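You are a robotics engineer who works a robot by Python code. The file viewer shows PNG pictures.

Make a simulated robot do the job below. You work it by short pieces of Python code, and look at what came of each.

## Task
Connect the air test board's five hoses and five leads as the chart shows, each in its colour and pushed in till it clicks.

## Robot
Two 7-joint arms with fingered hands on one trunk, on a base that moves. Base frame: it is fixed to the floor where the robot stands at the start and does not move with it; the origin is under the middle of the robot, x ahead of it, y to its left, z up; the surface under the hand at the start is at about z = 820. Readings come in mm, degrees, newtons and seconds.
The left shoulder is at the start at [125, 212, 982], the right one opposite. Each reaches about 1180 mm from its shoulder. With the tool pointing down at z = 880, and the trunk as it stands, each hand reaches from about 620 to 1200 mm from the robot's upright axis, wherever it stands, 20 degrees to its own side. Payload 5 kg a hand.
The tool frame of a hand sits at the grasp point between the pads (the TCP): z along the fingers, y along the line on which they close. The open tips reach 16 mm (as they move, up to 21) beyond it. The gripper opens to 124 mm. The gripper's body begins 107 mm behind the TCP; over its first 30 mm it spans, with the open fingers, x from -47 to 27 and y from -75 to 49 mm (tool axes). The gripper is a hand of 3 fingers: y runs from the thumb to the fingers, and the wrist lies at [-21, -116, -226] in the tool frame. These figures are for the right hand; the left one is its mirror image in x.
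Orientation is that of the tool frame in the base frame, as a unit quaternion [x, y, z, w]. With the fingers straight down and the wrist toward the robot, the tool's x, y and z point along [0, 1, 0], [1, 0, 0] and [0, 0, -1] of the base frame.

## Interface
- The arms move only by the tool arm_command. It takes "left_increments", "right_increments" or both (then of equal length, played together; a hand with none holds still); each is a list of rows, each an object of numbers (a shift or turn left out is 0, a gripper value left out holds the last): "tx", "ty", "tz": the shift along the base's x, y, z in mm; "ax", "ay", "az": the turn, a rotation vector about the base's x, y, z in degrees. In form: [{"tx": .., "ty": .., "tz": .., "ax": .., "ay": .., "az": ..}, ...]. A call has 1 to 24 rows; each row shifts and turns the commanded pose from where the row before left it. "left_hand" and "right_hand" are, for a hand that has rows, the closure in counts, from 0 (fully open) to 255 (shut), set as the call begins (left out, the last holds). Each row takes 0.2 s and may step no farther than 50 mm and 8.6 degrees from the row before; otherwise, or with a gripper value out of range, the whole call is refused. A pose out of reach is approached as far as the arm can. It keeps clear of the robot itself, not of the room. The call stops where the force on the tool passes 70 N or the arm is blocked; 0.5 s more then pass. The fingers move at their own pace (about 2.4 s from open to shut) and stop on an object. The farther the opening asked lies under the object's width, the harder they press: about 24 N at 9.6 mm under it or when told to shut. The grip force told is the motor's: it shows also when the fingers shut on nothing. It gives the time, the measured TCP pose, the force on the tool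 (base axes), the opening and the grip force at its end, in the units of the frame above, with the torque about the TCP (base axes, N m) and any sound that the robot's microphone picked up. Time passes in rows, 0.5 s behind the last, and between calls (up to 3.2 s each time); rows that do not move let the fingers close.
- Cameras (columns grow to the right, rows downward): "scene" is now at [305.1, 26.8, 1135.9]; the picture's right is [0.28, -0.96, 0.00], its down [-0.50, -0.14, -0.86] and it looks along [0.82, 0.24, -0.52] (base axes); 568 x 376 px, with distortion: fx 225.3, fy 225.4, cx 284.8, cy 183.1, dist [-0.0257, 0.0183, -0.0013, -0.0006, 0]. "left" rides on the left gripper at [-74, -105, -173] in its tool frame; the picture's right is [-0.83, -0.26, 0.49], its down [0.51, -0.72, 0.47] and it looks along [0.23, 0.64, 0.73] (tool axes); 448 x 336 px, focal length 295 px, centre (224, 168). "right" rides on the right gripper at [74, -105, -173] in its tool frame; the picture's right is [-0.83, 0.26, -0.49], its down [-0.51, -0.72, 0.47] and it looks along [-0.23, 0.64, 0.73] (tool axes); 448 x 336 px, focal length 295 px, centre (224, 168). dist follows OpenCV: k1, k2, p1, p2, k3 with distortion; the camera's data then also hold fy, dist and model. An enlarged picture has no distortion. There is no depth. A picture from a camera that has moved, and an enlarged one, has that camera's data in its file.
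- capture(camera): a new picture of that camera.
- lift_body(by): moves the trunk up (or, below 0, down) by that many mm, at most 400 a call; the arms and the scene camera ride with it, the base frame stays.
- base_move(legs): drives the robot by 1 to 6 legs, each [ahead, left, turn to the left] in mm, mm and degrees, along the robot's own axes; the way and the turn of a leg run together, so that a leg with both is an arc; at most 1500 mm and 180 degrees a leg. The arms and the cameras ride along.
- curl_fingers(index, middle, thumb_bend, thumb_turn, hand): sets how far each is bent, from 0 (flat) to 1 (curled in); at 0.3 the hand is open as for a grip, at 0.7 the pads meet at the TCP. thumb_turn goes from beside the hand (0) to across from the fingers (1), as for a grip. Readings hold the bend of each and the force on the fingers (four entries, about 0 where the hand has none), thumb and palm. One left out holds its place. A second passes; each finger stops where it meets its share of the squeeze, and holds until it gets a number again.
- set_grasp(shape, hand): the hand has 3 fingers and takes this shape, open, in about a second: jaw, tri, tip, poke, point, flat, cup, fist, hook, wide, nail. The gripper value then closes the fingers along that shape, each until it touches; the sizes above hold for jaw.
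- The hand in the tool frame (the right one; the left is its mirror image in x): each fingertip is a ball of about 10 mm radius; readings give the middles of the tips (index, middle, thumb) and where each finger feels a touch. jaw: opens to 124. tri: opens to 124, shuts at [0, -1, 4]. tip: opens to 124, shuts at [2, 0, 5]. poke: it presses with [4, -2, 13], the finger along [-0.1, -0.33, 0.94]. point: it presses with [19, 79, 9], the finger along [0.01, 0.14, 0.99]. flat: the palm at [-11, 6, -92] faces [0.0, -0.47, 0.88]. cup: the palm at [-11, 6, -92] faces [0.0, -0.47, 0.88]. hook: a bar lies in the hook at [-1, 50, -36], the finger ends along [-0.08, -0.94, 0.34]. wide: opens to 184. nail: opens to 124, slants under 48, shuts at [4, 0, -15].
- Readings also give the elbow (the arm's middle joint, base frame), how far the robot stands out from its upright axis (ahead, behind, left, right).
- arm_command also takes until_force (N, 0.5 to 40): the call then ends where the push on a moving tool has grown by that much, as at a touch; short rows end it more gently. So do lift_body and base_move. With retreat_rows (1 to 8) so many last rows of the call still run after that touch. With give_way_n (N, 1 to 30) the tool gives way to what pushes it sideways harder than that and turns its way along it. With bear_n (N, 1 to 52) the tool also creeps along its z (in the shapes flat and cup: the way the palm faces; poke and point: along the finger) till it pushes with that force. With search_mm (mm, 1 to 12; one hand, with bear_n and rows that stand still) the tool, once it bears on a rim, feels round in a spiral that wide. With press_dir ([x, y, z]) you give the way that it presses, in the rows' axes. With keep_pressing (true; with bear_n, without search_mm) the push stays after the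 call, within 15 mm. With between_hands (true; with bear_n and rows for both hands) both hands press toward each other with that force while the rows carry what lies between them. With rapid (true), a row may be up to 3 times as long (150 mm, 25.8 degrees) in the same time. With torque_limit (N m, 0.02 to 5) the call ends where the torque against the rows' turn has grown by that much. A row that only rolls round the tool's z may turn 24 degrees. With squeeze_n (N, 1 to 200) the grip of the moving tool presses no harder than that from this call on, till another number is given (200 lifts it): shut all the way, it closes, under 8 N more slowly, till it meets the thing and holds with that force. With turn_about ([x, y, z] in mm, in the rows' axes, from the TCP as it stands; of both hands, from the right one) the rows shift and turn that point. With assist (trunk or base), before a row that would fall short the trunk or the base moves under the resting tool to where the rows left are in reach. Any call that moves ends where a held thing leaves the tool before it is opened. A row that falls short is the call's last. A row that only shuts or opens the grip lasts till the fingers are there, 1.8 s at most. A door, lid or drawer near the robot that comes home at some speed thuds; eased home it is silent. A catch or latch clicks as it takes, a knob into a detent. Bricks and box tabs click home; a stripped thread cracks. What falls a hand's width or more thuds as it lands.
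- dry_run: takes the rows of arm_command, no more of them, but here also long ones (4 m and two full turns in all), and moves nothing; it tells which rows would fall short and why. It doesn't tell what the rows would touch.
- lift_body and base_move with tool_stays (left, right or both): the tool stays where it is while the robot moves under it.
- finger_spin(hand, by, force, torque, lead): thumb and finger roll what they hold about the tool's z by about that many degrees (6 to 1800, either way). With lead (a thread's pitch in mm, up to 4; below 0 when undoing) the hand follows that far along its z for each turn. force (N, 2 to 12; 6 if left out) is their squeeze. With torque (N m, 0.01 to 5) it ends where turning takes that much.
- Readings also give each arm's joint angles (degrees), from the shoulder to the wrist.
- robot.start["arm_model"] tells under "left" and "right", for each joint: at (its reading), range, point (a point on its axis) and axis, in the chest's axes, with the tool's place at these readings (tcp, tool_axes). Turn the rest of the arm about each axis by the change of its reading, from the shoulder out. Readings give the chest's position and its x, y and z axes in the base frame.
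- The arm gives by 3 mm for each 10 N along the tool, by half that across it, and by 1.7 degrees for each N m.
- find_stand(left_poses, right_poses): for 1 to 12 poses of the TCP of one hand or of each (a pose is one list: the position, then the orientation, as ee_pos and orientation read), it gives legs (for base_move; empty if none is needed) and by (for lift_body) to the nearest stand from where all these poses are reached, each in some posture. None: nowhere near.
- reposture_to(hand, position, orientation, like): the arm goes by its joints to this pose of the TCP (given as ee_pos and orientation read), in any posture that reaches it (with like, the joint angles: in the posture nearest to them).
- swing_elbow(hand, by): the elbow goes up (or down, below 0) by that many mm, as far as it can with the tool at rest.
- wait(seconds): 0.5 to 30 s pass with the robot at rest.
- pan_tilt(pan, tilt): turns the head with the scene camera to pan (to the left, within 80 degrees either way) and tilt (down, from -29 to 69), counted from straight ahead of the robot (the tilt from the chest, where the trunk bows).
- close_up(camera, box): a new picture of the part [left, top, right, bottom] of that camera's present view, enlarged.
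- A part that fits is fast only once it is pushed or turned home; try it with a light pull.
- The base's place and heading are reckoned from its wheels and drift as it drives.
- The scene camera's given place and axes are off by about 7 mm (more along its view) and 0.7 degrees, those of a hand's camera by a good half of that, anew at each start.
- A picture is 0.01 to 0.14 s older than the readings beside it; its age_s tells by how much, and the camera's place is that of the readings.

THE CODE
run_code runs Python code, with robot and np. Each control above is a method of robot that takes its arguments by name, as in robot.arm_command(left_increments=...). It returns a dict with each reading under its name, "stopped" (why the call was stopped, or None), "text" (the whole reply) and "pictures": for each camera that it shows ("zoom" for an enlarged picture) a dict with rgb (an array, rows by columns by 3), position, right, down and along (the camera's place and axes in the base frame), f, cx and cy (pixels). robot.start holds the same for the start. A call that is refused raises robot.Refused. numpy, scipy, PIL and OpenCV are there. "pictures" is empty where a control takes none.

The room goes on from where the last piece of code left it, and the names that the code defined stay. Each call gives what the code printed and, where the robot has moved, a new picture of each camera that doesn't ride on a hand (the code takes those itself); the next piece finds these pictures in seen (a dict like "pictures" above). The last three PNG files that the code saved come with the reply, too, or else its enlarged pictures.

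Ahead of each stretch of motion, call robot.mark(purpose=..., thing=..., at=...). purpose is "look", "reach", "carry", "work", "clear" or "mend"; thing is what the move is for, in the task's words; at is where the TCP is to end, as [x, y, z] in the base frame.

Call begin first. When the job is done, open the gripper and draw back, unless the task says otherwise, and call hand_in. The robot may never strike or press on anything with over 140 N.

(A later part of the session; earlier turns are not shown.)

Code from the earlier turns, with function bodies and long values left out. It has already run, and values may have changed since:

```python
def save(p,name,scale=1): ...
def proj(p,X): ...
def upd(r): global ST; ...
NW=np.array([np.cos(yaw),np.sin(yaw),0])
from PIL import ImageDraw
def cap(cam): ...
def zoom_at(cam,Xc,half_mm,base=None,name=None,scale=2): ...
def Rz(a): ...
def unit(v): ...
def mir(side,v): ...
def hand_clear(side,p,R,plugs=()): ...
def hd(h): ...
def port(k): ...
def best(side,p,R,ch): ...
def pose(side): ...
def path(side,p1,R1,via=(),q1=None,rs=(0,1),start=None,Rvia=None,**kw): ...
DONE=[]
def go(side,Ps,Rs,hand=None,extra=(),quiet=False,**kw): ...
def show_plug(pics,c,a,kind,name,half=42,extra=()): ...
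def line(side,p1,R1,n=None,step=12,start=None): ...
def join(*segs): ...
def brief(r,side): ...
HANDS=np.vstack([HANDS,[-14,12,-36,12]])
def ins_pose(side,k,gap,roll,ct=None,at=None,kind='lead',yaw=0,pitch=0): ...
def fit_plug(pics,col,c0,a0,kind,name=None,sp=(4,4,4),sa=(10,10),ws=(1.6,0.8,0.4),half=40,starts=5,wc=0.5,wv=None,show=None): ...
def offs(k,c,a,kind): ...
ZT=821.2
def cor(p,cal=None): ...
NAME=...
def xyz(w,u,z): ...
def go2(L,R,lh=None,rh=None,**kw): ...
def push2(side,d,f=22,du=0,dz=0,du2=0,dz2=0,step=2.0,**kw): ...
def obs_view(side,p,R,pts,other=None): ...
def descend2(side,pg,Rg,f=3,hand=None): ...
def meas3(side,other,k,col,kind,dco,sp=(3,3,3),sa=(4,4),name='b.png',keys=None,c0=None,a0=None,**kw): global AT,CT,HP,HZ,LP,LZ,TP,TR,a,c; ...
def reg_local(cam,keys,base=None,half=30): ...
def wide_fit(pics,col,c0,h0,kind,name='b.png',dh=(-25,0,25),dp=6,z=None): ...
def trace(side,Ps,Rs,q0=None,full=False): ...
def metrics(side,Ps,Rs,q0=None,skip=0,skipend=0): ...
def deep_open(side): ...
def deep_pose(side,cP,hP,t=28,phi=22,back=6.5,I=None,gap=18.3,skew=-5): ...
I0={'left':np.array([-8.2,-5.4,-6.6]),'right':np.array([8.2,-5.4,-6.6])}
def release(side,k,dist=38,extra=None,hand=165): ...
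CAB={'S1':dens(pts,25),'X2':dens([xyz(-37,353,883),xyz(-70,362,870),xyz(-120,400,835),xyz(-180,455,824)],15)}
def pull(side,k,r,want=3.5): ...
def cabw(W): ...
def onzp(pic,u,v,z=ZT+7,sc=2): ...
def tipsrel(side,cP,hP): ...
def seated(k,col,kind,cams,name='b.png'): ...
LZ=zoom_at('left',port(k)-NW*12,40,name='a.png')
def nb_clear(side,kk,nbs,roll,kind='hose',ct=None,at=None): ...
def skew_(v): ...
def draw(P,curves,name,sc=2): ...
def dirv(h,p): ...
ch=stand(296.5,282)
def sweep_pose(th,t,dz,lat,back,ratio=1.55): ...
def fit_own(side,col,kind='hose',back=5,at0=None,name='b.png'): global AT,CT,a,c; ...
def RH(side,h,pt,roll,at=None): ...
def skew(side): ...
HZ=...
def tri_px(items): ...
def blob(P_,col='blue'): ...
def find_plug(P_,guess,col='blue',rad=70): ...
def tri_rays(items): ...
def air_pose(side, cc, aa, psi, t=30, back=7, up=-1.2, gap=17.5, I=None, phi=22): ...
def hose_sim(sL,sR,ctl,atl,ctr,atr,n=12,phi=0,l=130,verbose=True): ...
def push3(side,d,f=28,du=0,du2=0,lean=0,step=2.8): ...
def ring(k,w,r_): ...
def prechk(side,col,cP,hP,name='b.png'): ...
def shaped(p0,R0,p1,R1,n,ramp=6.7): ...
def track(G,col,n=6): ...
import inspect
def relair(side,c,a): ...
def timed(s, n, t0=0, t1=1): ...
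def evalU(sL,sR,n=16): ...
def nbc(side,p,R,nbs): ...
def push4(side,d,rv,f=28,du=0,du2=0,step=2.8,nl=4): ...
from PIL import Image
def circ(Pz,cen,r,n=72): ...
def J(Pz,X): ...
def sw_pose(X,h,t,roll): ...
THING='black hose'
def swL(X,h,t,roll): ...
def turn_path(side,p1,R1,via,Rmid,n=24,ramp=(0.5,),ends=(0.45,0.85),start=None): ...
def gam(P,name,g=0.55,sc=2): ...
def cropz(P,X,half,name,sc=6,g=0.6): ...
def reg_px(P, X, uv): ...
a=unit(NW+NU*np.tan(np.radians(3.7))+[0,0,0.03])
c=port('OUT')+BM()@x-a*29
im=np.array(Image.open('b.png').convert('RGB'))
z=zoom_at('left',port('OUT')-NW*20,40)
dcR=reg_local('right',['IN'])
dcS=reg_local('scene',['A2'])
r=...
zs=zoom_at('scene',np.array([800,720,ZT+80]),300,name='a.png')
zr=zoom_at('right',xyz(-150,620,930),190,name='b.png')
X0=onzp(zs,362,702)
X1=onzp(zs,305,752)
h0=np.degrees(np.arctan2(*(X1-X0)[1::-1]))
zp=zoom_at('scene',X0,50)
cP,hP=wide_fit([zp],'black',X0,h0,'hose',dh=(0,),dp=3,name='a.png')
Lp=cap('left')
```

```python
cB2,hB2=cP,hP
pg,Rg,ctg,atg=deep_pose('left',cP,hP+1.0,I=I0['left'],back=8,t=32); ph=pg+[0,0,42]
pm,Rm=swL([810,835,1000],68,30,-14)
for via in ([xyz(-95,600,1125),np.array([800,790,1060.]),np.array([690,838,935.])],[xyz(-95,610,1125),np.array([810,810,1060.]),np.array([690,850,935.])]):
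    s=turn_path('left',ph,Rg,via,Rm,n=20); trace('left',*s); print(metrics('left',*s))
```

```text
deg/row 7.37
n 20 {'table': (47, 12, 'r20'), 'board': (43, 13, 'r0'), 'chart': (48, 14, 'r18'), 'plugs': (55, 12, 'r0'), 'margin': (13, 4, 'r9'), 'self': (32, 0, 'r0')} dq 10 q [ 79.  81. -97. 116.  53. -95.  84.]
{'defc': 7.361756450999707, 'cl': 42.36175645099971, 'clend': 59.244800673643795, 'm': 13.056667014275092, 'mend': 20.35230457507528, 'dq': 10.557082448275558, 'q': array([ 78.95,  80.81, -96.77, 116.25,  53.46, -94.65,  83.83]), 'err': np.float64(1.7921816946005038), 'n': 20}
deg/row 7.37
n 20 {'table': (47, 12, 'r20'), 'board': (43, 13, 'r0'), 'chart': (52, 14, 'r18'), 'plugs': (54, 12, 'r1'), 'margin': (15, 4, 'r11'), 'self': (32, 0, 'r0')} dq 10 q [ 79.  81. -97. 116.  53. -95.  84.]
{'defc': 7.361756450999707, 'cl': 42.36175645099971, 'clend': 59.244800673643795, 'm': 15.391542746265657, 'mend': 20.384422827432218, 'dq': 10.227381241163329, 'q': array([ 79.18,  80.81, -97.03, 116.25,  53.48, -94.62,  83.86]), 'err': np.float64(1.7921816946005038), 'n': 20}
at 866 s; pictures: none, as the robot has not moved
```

```python
robot.mark(purpose='reach',thing='black hose, second plug',at=[float(x) for x in pg.round()])
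r=go('left',*s)
r=deep_open('left')
zl=zoom_at('left',cB2,40)
cP,hP=wide_fit([zl],'black',cB2,hB2,'hose',dh=(0,),dp=3,name='b.png'); print(tipsrel('left',cP,hP))
zp=zoom_at('scene',cB2,45); zp['dc']=dcS
c3,a3=fit_plug([zl,zp],'black',cP,hd(hP),'hose','a.png',sp=(3,3,3),sa=(5,8)); print(c3-[0,0,ZT],a3,np.degrees(np.arcsin(a3[2])))
```

```text
t 870.0 stop:  []
 p [683.2, 829.6, 869.1] F [0.5, 0.2, -0.4] M [-0.02, 0.0, 0.03] open 38.3 grip 0.1
 q [79.5, 80.7, -97.4, 116.1, 53.4, -94.1, 83.8] el [426.9, 955.8, 1300.6] tips [[-1.0, 27.7, 5.2], [11.4, -3.8, -56.6], [0.4, -29.5, 1.9]] ff [0.1, 0.1, 0.1, 0.0, 0.1, 0.1] touch None
871.3 [0.76, 0.93, 0.54, 0.94] [[-7.1, -6.8, -6.2], [11.4, -3.8, -56.6], [-14.2, -44.6, 3.8]]
plug [668.53 814.01 828.22] heading 130.2 score 0.39
[array([ -8. , -18. ,  51.2]), array([-19.4,  20.1,  51.5])]
fit shift [ 1.94  0.13 -0.24  0.41 -9.06] score 0.35 2nd [ 2.03  0.19 -2.09 -1.39  2.82]
[667.17 815.41   6.76] [-0.64  0.75 -0.16] -9.064144084892392
at 871 s; pictures: scene, b.png, a.png
```

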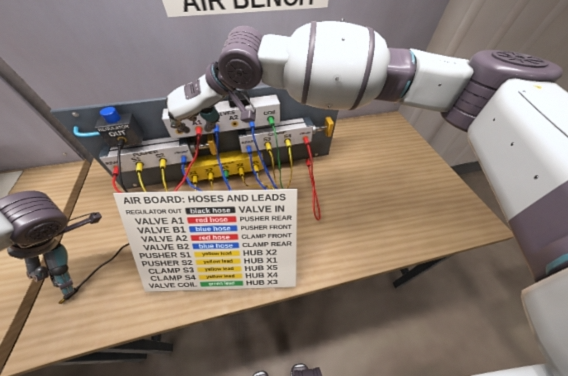

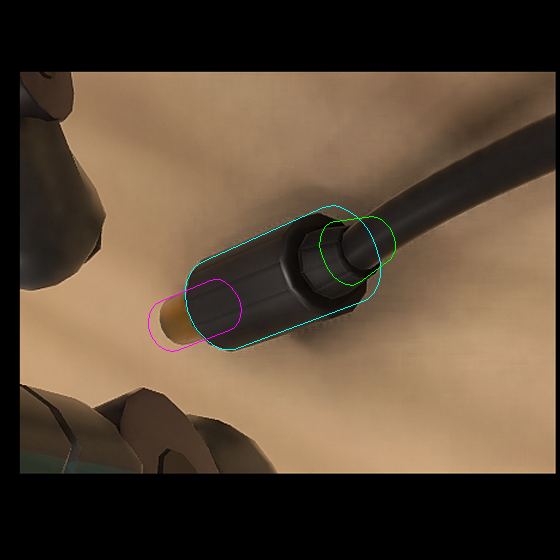

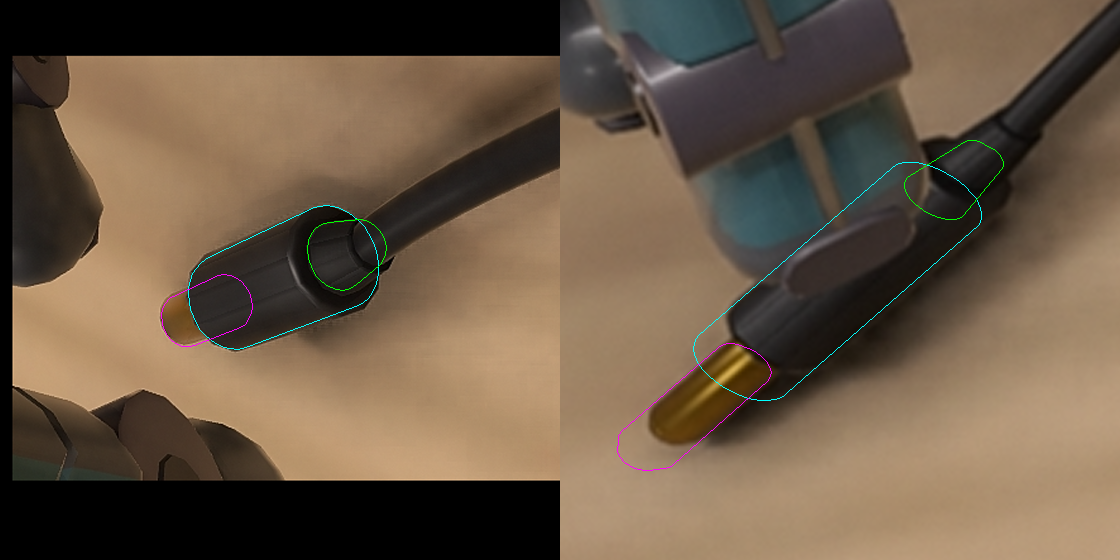

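```python
c3,a3=fit_plug([zl,zp],'black',np.array([671,811,ZT+9.6]),dirv(132,-11.3),'hose','a.png',sp=(3,3,1.0),sa=(5,2)); print(c3-[0,0,ZT],np.degrees(np.arctan2(a3[1],a3[0])),np.degrees(np.arcsin(a3[2])))
c4,a4=fit_plug([zl],'black',np.array([671,811,ZT+9.6]),dirv(132,-11.3),'hose','b.png',sp=(3,3,0.3),sa=(5,1)); print(c4-[0,0,ZT],np.degrees(np.arctan2(a4[1],a4[0])),np.degrees(np.arcsin(a4[2])))
```

```text
fit shift [ 2.49  0.03  0.06 -1.7  -3.62] score 0.31 2nd [ 0.01 -0.02 -0.02  0.04  0.02]
[669.34 812.81   9.17] 130.2417111723242 -14.91189795846692
fit shift [ 3.36 -0.1   0.37 -2.15  1.17] score 0.53 2nd [ 0.03  0.01 -0.03  0.04  0.08]
[668.82 813.57   9.31] 129.819635335123 -10.118312295267756
at 871 s; pictures: a.png, b.png
```

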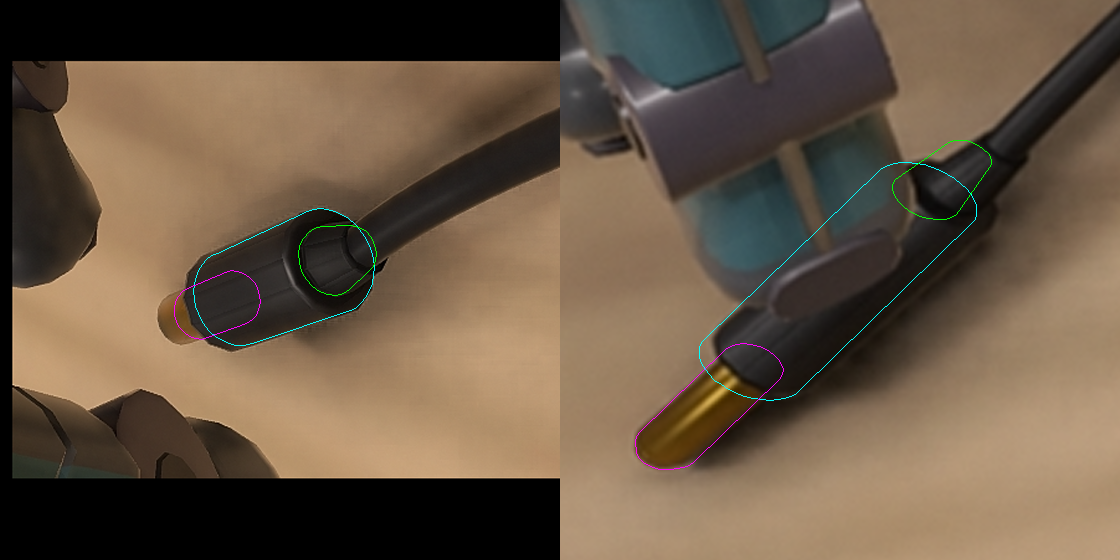

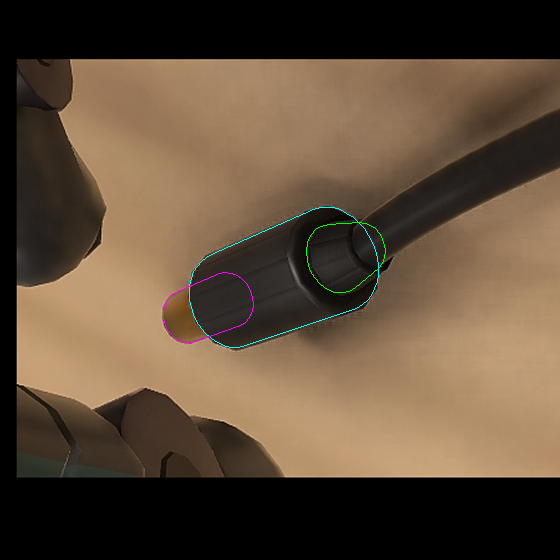

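```python
cP=np.array([c4[0],c4[1],ZT+7]); hP=np.degrees(np.arctan2(a4[1],a4[0]))
pg,Rg,ctg,atg=deep_pose('left',cP,hP+1.0,I=I0['left'],back=7.3,t=28,gap=17.8)
print(hand_clear('left',pg,Rg,DONE))
r=descend2('left',pg,Rg,f=2.5)
zl=zoom_at('left',cP,35)
c5,a5=fit_plug([zl],'black',c4,a4,'hose','b.png',sp=(2,2,0.3),sa=(3,1)); print(c5-[0,0,ZT],tipsrel('left',c5,hP),tipsrel('left',c4,hP))
z=zoom_at('scene',cP,45,name='a.png')
```

```text
{'table': (5, 12), 'board': (205, 16), 'chart': (52, 14), 'plugs': (169, 14), 'cable': (65, 11)}
t 874.8 stop: stopped in row 12 (left hand): the force on the tool changed by as much as was asked; the commanded pose now lies on the row's line, as far along as the tool go []
 p [680.5, 832.4, 826.0] F [-0.2, -0.2, 1.8] M [0.0, 0.02, -0.02] open 25.5 grip 0.7
 q [75.7, 80.9, -98.7, 115.7, 47.5, -84.7, 79.8] el [419.2, 959.2, 1290.1] tips [[-8.1, -6.5, -6.8], [11.4, -3.8, -56.6], [-14.2, -44.6, 3.8]] ff [1.7, 0.0, 0.0, 0.0, 0.0, 0.0] touch [[-13.5, 0.3, 1.1], None, None]
 tips z 8.7 10.0 vs plan [-2.1  2.3 -1.9]
fit shift [-1.72 -0.25 -0.07  0.35 -0.58] score 0.25 2nd [ 0.14 -0.02 -0.09  0.03  0.18]
[670.11 812.42   9.54] [array([ -2.3, -16.6,   8.7]), array([-7.2, 23.1, 10. ])] [array([ -4. , -16.8,   8.7]), array([-8.9, 22.9, 10. ])]
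at 875 s; pictures: scene, b.png, a.png
```

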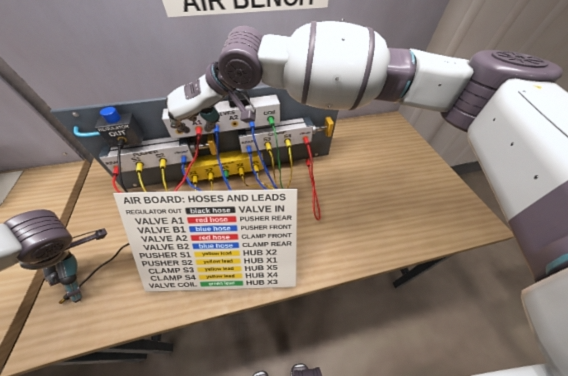

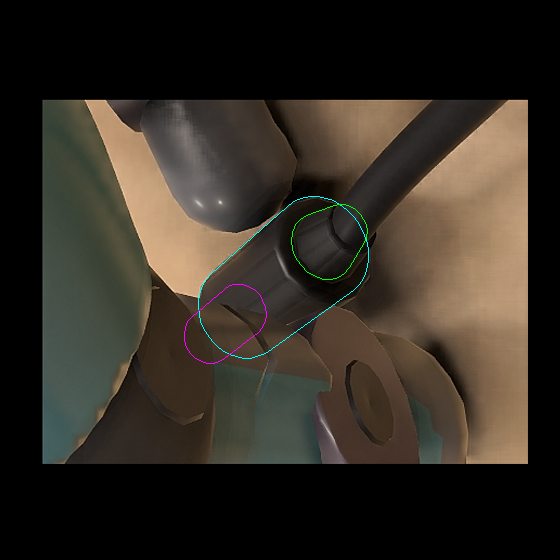

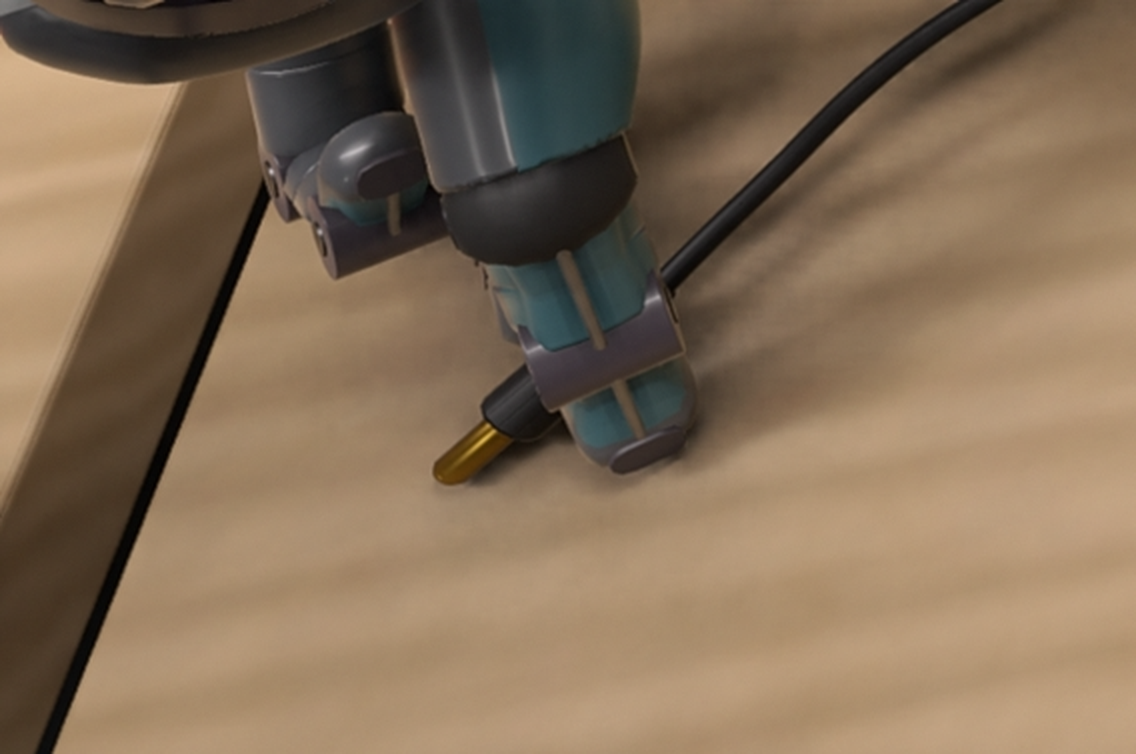

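```python
p,R=pose('left'); d=-hd(hP)*5.6-hd(hP+90)*0.5
r=go('left',*join(line('left',p+[0,0,2.2]+d*0.3,R,1),line('left',p+[0,0,2.0]+d,R,2,start=(p+[0,0,2.2]+d*0.3,R))))
zl=zoom_at('left',cP,35)
c5,a5=fit_plug([zl],'black',c5,a5,'hose','b.png',sp=(2,2,0.3),sa=(3,1)); print(c5-[0,0,ZT],tipsrel('left',c5,hP),tipsrel('left',c4,hP))
```

```text
t 875.9 stop:  []
 p [685.4, 827.1, 829.0] F [-1.1, -0.9, 0.2] M [0.0, 0.03, 0.0] open 25.5 grip 0.0
 q [75.8, 80.5, -98.4, 115.8, 47.7, -85.2, 79.9] el [419.8, 955.7, 1288.3] tips [[-8.7, -7.0, -7.7], [11.4, -3.8, -56.6], [-14.2, -44.6, 3.8]] ff [0.0, 0.1, 0.0, 0.1, 0.0, 0.0] touch None
fit shift [-2.2   1.95 -0.08 -0.    0.24] score 0.20 2nd [-0.13  0.01  0.11 -0.11  0.14]
[670.02 809.5    9.86] [array([ -8.3, -18.7,  12.3]), array([-12.2,  20.8,  13. ])] [array([-12.2, -17. ,  12.3]), array([-16.1,  22.5,  13. ])]
at 876 s; pictures: scene, b.png
```

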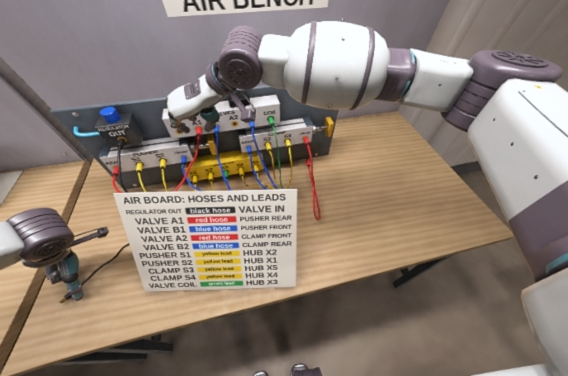

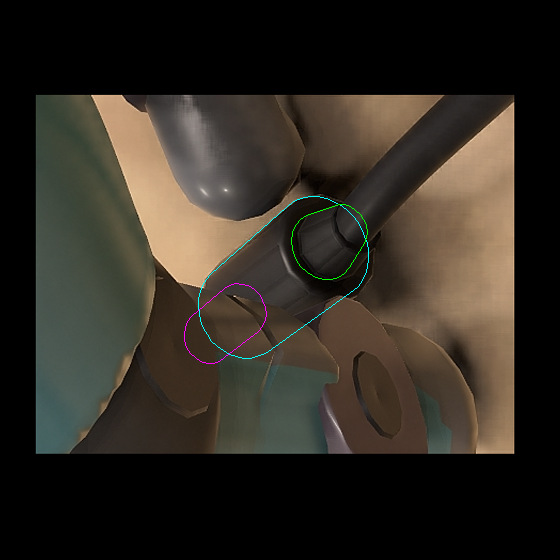

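```python
d=hd(hP+90)*1.0+np.array([0,0,-1.2])
r=upd(robot.arm_command(left_increments=[dict(tx=d[0],ty=d[1],tz=d[2])])); print(tipsrel('left',c5,hP),r['left_force'])
r=upd(robot.curl_fingers(hand='left',thumb_bend=0.69,thumb_turn=0.924)); brief(r,'left'); print('skew',skew('left'),r['left_bend'],tipsrel('left',c5,hP))
z=zoom_at('scene',cP,45,name='a.png'); z=zoom_at('left',cP,40); gam(z,'b.png')
```

```text
[array([ -7.7, -19.1,  10.6]), array([-13.4,  20.8,  11.4])] [0.3, 0.4, 0.1]
t 877.6 stop:  []
 p [684.5, 826.6, 830.1] F [-1.7, 0.7, 6.7] M [-0.13, 0.08, -0.03] open 13.9 grip 18.5
 q [75.9, 80.5, -98.3, 115.8, 48.0, -85.3, 79.7] el [422.9, 956.7, 1294.2] tips [[-8.7, -2.8, -4.6], [11.4, -3.8, -56.6], [-11.1, -30.0, 7.4]] ff [16.8, 0.0, 0.0, 0.0, 20.1, 0.1] touch [[-10.2, -8.1, -2.2], None, [-11.6, -25.4, 5.1]]
skew -2.4000000000000004 [0.75, 0.93, 0.7, 0.96] [array([ -6.2, -20.6,   9.5]), array([-6. ,  9.2,  7.8])]
at 878 s; pictures: scene, a.png, b.png
```

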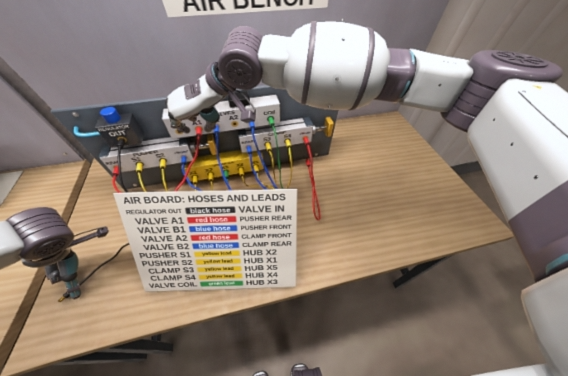

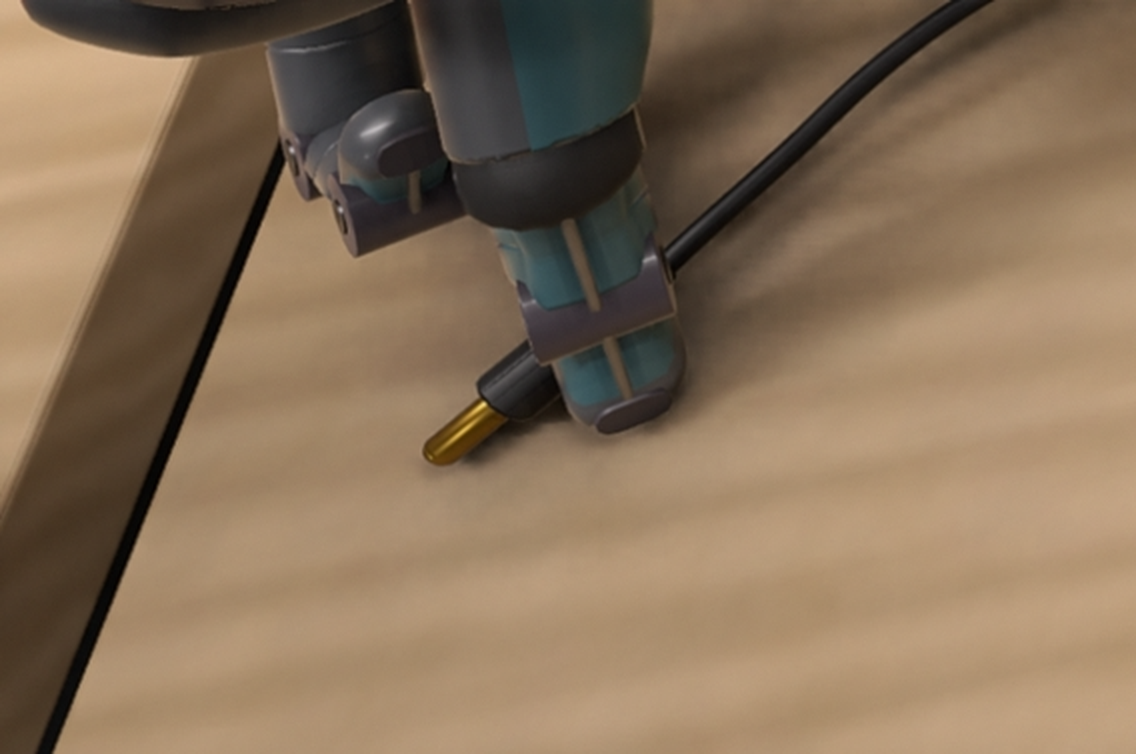

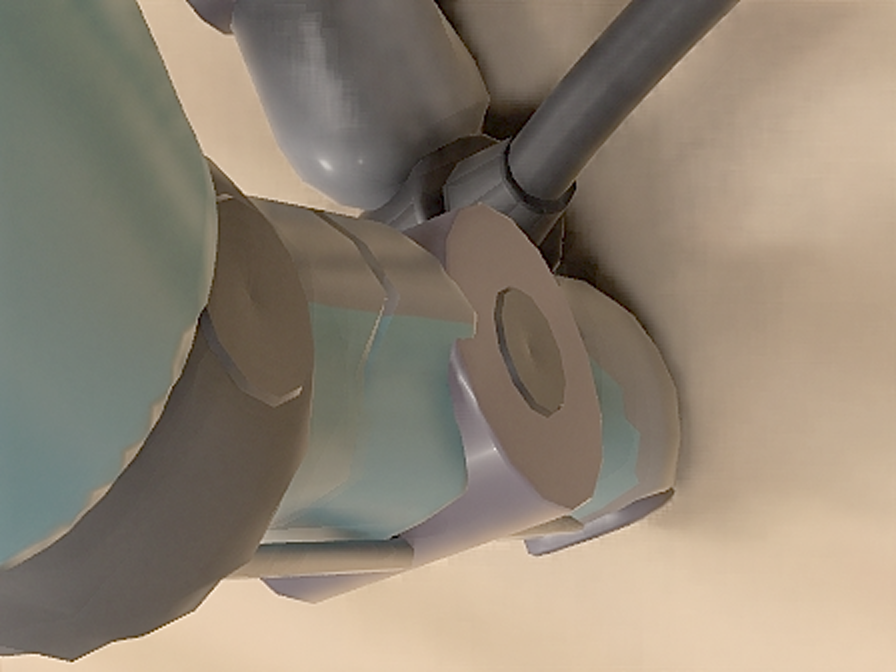

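```python
p,R=pose('left')
robot.mark(purpose='carry',thing='black hose to VALVE IN',at=[float(x) for x in (port('IN')-NW*45).round()])
r=go('left',*line('left',p+[0,0,20],R,4)); print('skew',skew('left'))
p,R=pose('left'); tc=r['left_touch']; mid=(np.array(tc[0])+np.array(tc[2]))/2; dd=unit(np.array(tc[0])-np.array(tc[2]))
at0=unit(np.array([0.8,0.0,0.6])); at0=unit(at0-dd*(dd@at0)); ct0=mid+at0*7.5; print(ct0,at0)
Zs=zoom_at('scene',p+R@ct0,45); Zs['dc']=dcS; Zl=zoom_at('left',p+R@ct0,45)
cq,aq=fit_plug([Zl],'black',p+R@ct0,R@at0,'hose','b.png',sp=(2,1.5,1.5),sa=(5,6)); print(R.T@(cq-p),R.T@aq,relair('left',cq,aq))
show_plug([Zs,Zl],cq,aq,'hose','b.png')
im=np.array(Image.open('b.png').convert('RGB')); Image.fromarray((255*(im/255.)**0.6).astype(np.uint8)).save('b.png')
```

```text
t 878.8 stop:  []
 p [685.5, 826.9, 847.2] F [0.3, 1.3, -0.7] M [0.04, 0.01, -0.02] open 14.0 grip 16.5
 q [76.5, 81.7, -97.2, 117.3, 48.5, -86.8, 79.0] el [414.7, 958.5, 1297.9] tips [[-8.3, -2.6, -4.5], [11.4, -3.8, -56.6], [-14.1, -29.0, 6.2]] ff [16.4, 0.1, 0.0, 0.0, 16.4, 0.0] touch [[-9.6, -7.5, -2.0], None, [-13.8, -22.3, 2.0]]
skew -5.799999999999999
[ -5.81 -15.32   4.62] [ 0.79 -0.06  0.62]
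fit shift [ 0.54 -0.17  0.63 -0.23 -2.26] score 0.15 2nd [ 0.04 -0.02 -0.04 -0.07 -0.01]
[ -4.98 -15.41   4.44] [ 0.76 -0.04  0.64] [(np.float64(-8.8), np.float64(13.3)), (np.float64(-5.3), np.float64(15.6))]
at 879 s; pictures: scene, b.png
```

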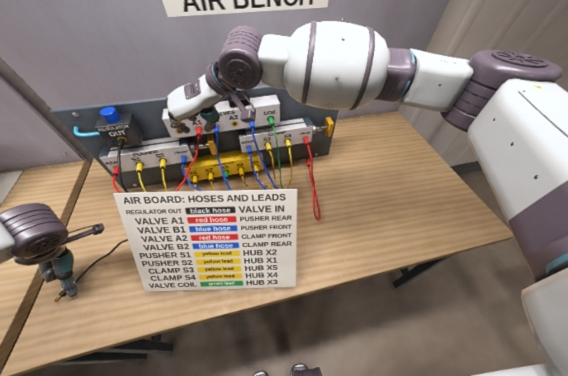

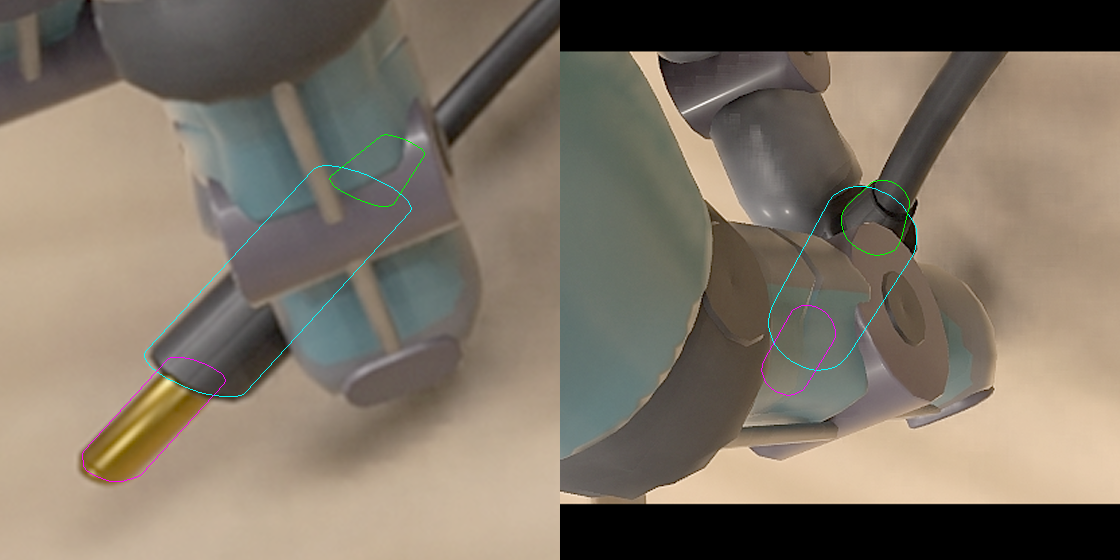

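```python
CT=np.array([-5,-15.4,4.4]); AT=unit(np.array([0.77,-0.04,0.63])); side='left'; k='IN'
CAB['A1']=cabw([(-36,338,1080),(-75,345,1072),(-130,370,1050),(-200,410,1015),(-240,455,985),(-170,530,955),(-110,590,958),(-70,612,970),(-36,613,980)])
for roll in (0,6,12,18):
    p1,R1=ins_pose('left','IN',17,roll,kind='hose'); p3,R3=ins_pose('left','IN',-15,roll,kind='hose')
    pm,Rm=swL([810,835,1000],62,32,-8)
    s=turn_path('left',p1,R1,[np.array([735,835,940.]),np.array([850,760,1075.]),xyz(-75,580,1150),xyz(-62,460,1138)],Rm); m=metrics('left',*s); trace('left',*s)
    print(roll,nb_clear('left','IN',['A1'],roll,'hose',CT,AT),round(metrics('left',*line('left',p3,R3,3,start=(p1,R1)),m['q'])['mend']),np.linalg.norm(np.diff(s[0],axis=0),axis=1).max().round())
fixR=(np.array([port('OUT')-NW*14]*2),np.array([np.eye(3)]*2))
Xs=hose_sim(s,fixR,CT,AT,np.zeros(3),NW,n=24)
```

```text
deg/row 5.93
n 24 {'table': (24, 12, 'r0'), 'board': (41, 13, 'r15'), 'chart': (48, 14, 'r1'), 'plugs': (21, 12, 'r24'), 'cable': (31, 12, 'r24'), 'margin': (16, 4, 'r9'), 'self': (49, 0, 'r24')} dq 8 q [ 93.  65. -87. 121.  70. -38. -39.]
0 ({'A1': (7, 12)}, {'board': (14, 13), 'chart': (79, 14)}) 28 32.0
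deg/row 5.96
n 24 {'table': (24, 12, 'r0'), 'board': (42, 13, 'r15'), 'chart': (48, 14, 'r1'), 'plugs': (24, 12, 'r24'), 'cable': (36, 12, 'r24'), 'margin': (15, 4, 'r18'), 'self': (53, 0, 'r24')} dq 10 q [ 92.  67. -87. 121.  74. -31. -41.]
6 ({'A1': (13, 12)}, {'board': (14, 13), 'chart': (68, 14)}) 28 32.0
deg/row 6.0
n 24 {'table': (24, 12, 'r0'), 'board': (43, 13, 'r15'), 'chart': (48, 14, 'r1'), 'plugs': (28, 12, 'r24'), 'cable': (41, 12, 'r24'), 'margin': (15, 4, 'r17'), 'self': (57, 0, 'r16')} dq 12 q [ 92.  69. -88. 120.  80. -24. -45.]
12 ({'A1': (18, 12)}, {'board': (14, 13), 'chart': (56, 14)}) 29 32.0
deg/row 6.07
n 24 {'table': (24, 12, 'r0'), 'board': (44, 13, 'r15'), 'chart': (42, 14, 'r24'), 'plugs': (32, 12, 'r24'), 'cable': (46, 12, 'r24'), 'margin': (15, 4, 'r17'), 'self': (58, 0, 'r15')} dq 16 q [ 91.  70. -90. 119.  90. -17. -54.]
18 ({'A1': (24, 12)}, {'board': (15, 13), 'chart': (43, 14)}) 29 32.0
0 dist 421 min gap to edge 199 smin 47 z beyond edge None zmin 843
1 dist 411 min gap to edge 200 smin 48 z beyond edge None zmin 855
2 dist 394 min gap to edge 195 smin 47 z beyond edge None zmin 857
3 dist 374 min gap to edge 185 smin 45 z beyond edge None zmin 858
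4 dist 353 min gap to edge 179 smin 43 z beyond edge None zmin 859
5 dist 331 min gap to edge 169 smin 40 z beyond edge None zmin 860
6 dist 308 min gap to edge 155 smin 37 z beyond edge None zmin 861
7 dist 283 min gap to edge 141 smin 35 z beyond edge None zmin 863
8 dist 257 min gap to edge 125 smin 31 z beyond edge None zmin 865
9 dist 231 min gap to edge 117 smin 27 z beyond edge None zmin 867
10 dist 205 min gap to edge 111 smin 21 z beyond edge None zmin 870
11 dist 180 min gap to edge 107 smin 11 z beyond edge None zmin 874
12 dist 157 min gap to edge 102 smin -1 z beyond edge (np.float64(886.0), np.float64(920.0)) zmin 881
13 dist 137 min gap to edge 94 smin -16 z beyond edge (np.float64(893.0), np.float64(951.0)) zmin 892
14 dist 120 min gap to edge 61 smin -29 z beyond edge (np.float64(907.0), np.float64(976.0)) zmin 907
15 dist 106 min gap to edge 40 smin -35 z beyond edge (np.float64(919.0), np.float64(992.0)) zmin 919
16 dist 96 min gap to edge 42 smin -31 z beyond edge (np.float64(923.0), np.float64(991.0)) zmin 922
17 dist 91 min gap to edge 47 smin -24 z beyond edge (np.float64(918.0), np.float64(980.0)) zmin 917
18 dist 93 min gap to edge 52 smin -19 z beyond edge (np.float64(909.0), np.float64(966.0)) zmin 909
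19 dist 102 min gap to edge 58 smin -18 z beyond edge (np.float64(902.0), np.float64(956.0)) zmin 902
20 dist 115 min gap to edge 67 smin -17 z beyond edge (np.float64(897.0), np.float64(951.0)) zmin 896
21 dist 129 min gap to edge 77 smin -16 z beyond edge (np.float64(893.0), np.float64(948.0)) zmin 893
22 dist 142 min gap to edge 87 smin -14 z beyond edge (np.float64(890.0), np.float64(941.0)) zmin 889
23 dist 152 min gap to edge 93 smin -12 z beyond edge (np.float64(887.0), np.float64(934.0)) zmin 886
24 dist 158 min gap to edge 93 smin -10 z beyond edge (np.float64(885.0), np.float64(928.0)) zmin 885
at 879 s; pictures: none, as the robot has not moved
```

```python
p1,R1=ins_pose('left','IN',17,10,kind='hose')
pr,Rr=pose('right')
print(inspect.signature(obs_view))
p1b,R1b=ins_pose('left','IN',4,10,kind='hose')
CLs=p1b+mir('left',HANDS[:,:3])@R1b.T
def occl(cam,X,C,rad):
    d=unit(X-cam); t_=np.clip((C-cam)@d,0,np.linalg.norm(X-cam)); return (np.linalg.norm(cam+np.outer(t_,d)-C,axis=1)-rad).min()
for w,u,z,dy in [(-55,200,1130,0),(-55,150,1130,0),(-60,120,1150,0),(-70,150,1150,8),(-55,200,1160,0),(-80,200,1130,10)]:
    Rq=Rz(np.radians(-dy))@Rr; pq=xyz(w,u,z); cam=pq+Rq@np.array([74,-105,-173.])
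    hc=hand_clear('right',pq,Rq,DONE); C2=pq+HANDS[:,:3]@Rq.T
    print((w,u,z,dy),obs_view('right',pq,Rq,[port('IN')-NW*8,port('A2')]),'occ by left',round(occl(cam,port('IN')-NW*8,CLs,HANDS[:,3])),'A1 plug',round(occl(cam,port('IN')-NW*8,np.array([port('A1')-NW*s_ for s_ in (7,14,21,28)]),7)),hc['board'],hc['cable'],'hands',round((np.linalg.norm(CLs[:,None]-C2,axis=-1)-HANDS[:,3][:,None]-HANDS[:,3]).min()))
```

```text
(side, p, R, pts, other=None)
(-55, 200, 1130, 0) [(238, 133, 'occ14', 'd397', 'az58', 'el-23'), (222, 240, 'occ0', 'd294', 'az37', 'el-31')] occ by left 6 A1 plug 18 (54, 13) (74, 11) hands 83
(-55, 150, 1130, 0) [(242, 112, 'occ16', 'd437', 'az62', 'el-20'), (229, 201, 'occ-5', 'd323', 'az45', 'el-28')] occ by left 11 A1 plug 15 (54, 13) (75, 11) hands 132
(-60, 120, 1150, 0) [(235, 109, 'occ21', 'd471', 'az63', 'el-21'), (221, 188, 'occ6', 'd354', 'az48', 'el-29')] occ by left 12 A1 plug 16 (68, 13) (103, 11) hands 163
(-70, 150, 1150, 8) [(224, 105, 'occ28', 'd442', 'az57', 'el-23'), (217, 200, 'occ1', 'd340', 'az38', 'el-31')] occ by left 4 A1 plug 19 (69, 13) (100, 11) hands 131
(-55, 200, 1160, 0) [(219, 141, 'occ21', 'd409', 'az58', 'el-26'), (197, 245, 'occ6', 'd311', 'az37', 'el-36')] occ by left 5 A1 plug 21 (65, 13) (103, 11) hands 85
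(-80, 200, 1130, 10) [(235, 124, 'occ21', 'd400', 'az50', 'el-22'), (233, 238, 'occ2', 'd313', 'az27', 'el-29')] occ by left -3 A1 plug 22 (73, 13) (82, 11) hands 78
at 879 s; pictures: none, as the robot has not moved
```

```python
pm,Rm=swL([810,835,1000],62,32,-8)
sL=turn_path('left',p1,R1,[np.array([735,835,940.]),np.array([850,760,1075.]),xyz(-75,580,1150),xyz(-62,460,1138)],Rm); trace('left',*sL)
sR=path('right',xyz(-58,140,1142),Rr,via=[xyz(-62,240,1140)],vmax=20); trace('right',*sR)
sR2=timed(sR,24,0,0.65)
print([round((np.linalg.norm((sL[0][i]+mir('left',HANDS[:,:3])@sL[1][i].T)[:,None]-(sR2[0][i]+HANDS[:,:3]@sR2[1][i].T),axis=-1)-HANDS[:,3][:,None]-HANDS[:,3]).min()) for i in range(25)])
r=go2(sL,sR2); print(skew('left'))
dcR=reg_local('right',['IN','A2'])
save(cap('right'),'a.png',2); save(cap('left'),'c.png',2)
```

```text
deg/row 5.98
n 24 {'table': (24, 12, 'r0'), 'board': (42, 13, 'r15'), 'chart': (48, 14, 'r1'), 'plugs': (27, 12, 'r24'), 'cable': (40, 12, 'r24'), 'margin': (15, 4, 'r17'), 'self': (56, 0, 'r17')} dq 11 q [ 92.  68. -88. 120.  78. -26. -44.]
n 12 {'board': (50, 13, 'r0'), 'plugs': (48, 11, 'r0'), 'margin': (31, 4, 'r8'), 'self': (41, 0, 'r12')} dq 2 q [ 95.  52. -81. 112.  95. -44. -47.]
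[285, 284, 289, 295, 297, 301, 304, 308, 311, 316, 321, 327, 335, 329, 318, 303, 280, 251, 223, 197, 175, 161, 151, 146, 142]
t 884.1 stop:  []
 p [959.3, 462.7, 1091.9] F [-0.6, 0.3, -0.3] M [0.01, -0.02, 0.0] open 14.0 grip 16.0
 q [91.1, 68.4, -87.5, 120.5, 77.2, -26.2, -42.8] el [529.5, 923.5, 1308.9] tips [[-8.3, -2.6, -4.5], [11.4, -3.8, -56.6], [-14.1, -29.0, 6.2]] ff [16.5, 0.0, 0.0, 0.1, 16.4, 0.0] touch [[-10.6, -8.8, -2.2], None, [-13.7, -21.6, 3.4]]
t 884.1 stop:  []
 p [968.7, 224.0, 1143.4] F [-0.4, -0.4, -0.5] M [0.03, 0.03, -0.03] open 33.5 grip 0.2
 q [94.2, 51.7, -79.9, 111.6, 95.2, -44.7, -46.9] el [645.2, -281.4, 1304.9] tips [[0.8, 27.2, 4.5], [-12.8, -4.1, -57.7], [-0.4, -27.7, 4.0]] ff [0.0, 0.0, 0.1, 0.1, 0.0, 0.0] touch None
-5.799999999999999
reg right ['IN', 'A2'] [-0.29 -1.45  0.72  0.04 -0.01  0.03] rms 0.28
at 885 s; pictures: scene, a.png, c.png
```

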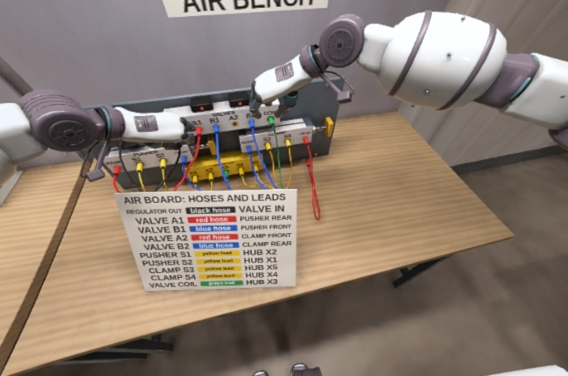

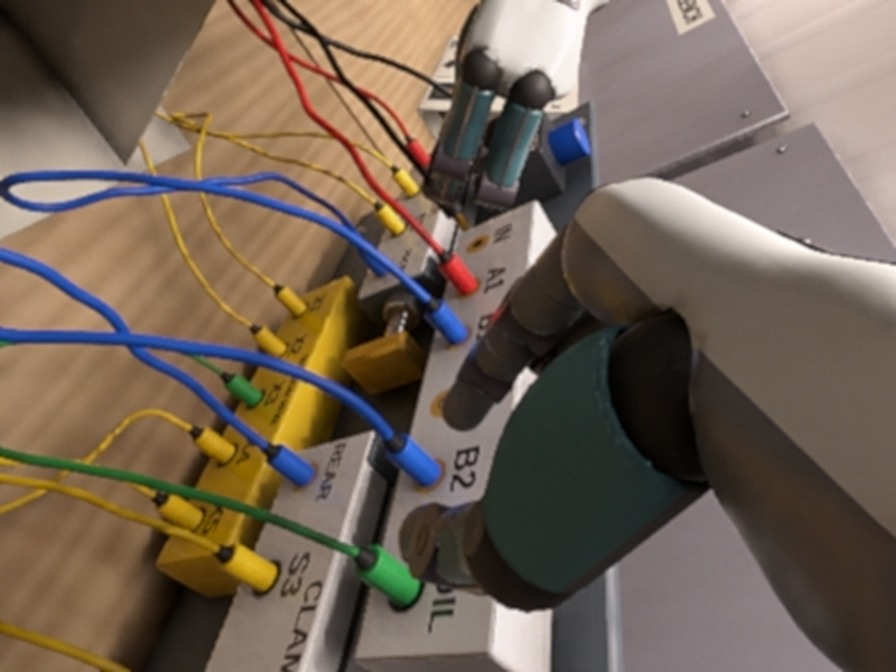

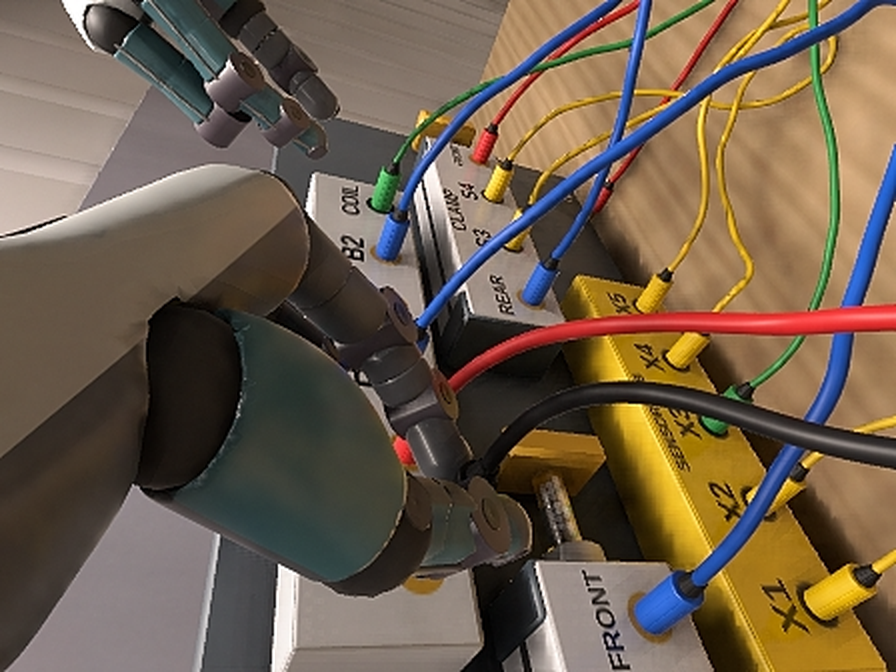

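```python
dcR=reg_local('right',['IN'])
meas3('left','right','IN','black','hose',dcR,name='b.png',keys=['OUT'],sp=(3,3,3),sa=(6,6))
SZ=zoom_at('scene',c,45); dcS=reg_local('scene',['A2']); SZ['dc']=dcS
c_,a_=fit_plug([LZ,HZ,SZ],'black',c,a,'hose','b.png',sp=(3,3,3),sa=(5,4)); offs('IN',c_,a_,'hose')
im=np.array(Image.open('b.png').convert('RGB')); Image.fromarray((255*(im/255.)**0.55).astype(np.uint8)).save('b.png')
```

```text
reg right ['IN'] [-0.22 -0.81 -0.11  0.1  -0.02 -0.01] rms 0.08
reg left [] [0. 0. 0. 0. 0. 0.] 
true-read [ 0. -0.  0.]
fit shift [ 1.15 -1.84 -2.17  0.4   3.08] score 0.31 2nd [ 0.2   0.07 -0.05  1.05 -0.44]
tip-port: w -16.20 u -2.33 z -0.04 axis yaw 0.5 pitch 3.0
CT [ -5.59 -13.93   7.03] AT [ 0.81 -0.04  0.59]
reg scene ['A2'] [-0.    0.07  0.02 -0.01 -0.   -0.  ] rms 0.01
fit shift [-2.63 -1.48  0.68 -2.53  1.38] score 0.23 2nd [-0.1  -0.21  0.12 -2.12  0.97]
tip-port: w -18.91 u -5.12 z 1.19 axis yaw -2.0 pitch 4.4
at 892 s; pictures: b.png
```

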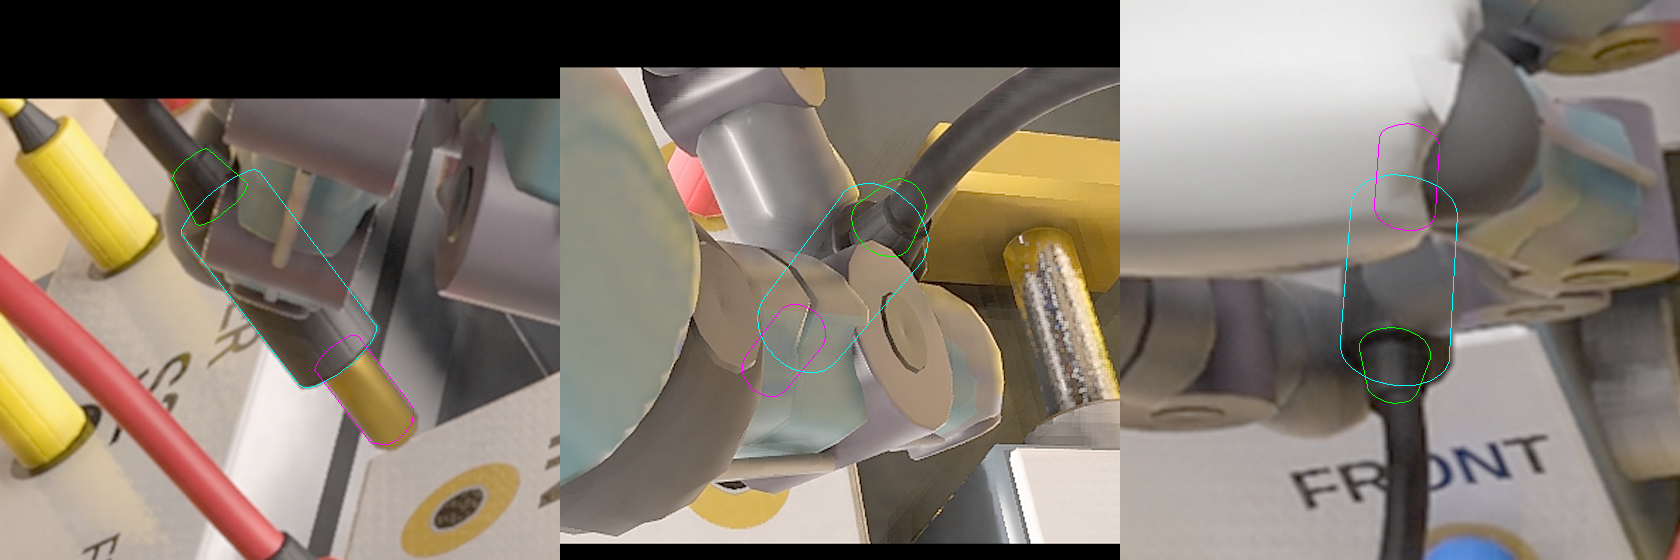

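```python
def ov(P,curves,name,X=None,half=None,sc=4,g=0.6):
    im=Image.fromarray((255*(P['rgb']/255.)**g).astype(np.uint8)); x0=y0=0
    if X is not None:
        uv=proj(cor(P),X)[0]; x0,y0=int(uv[0]-half),int(uv[1]-half); im=im.crop((x0,y0,x0+2*half,y0+2*half))
    im=im.resize((im.width*sc,im.height*sc),Image.BICUBIC); d=ImageDraw.Draw(im)
    for C in curves:
        q=(proj(cor(P),np.array(C))-[x0,y0]+0.5)*sc; d.line([tuple(v) for v in q],fill=(0,255,255),width=1)
    im.save(name)
def cir(cen,r,n=60,ax=None):
    t=np.linspace(0,2*np.pi,n); ax=NW if ax is None else ax; e1=unit(np.cross([0,0,1.],ax)); e2=np.cross(ax,e1); return cen+np.outer(np.cos(t),e1)*r+np.outer(np.sin(t),e2)*r
ZLh=zoom_at('left',port('IN')-NW*4,25)
ov(ZLh,[cir(port('IN'),4.3),cir(port('IN'),11)],'a.png',port('IN'),110,4)
ZRh=zoom_at('right',port('IN')-NW*25,25); ZRh['dc']=dcR
ov(ZRh,[cir(port('IN'),4.3),cir(port('IN'),11)]+[cir(c+a*s_,r_,ax=a) for s_,r_ in ((29,4),(14,7),(-14,7),(-22,3.5))],'c.png',port('IN')-NW*30,160,3)
print(J(ZLh,port('IN')),J(ZRh,port('IN')))
```

```text
[[-2.24  0.82 -7.28]
 [ 3.59  7.4  -0.14]] [[ 1.94  0.46  3.3 ]
 [ 2.86 -2.23 -1.42]]
at 895 s; pictures: a.png, c.png
```

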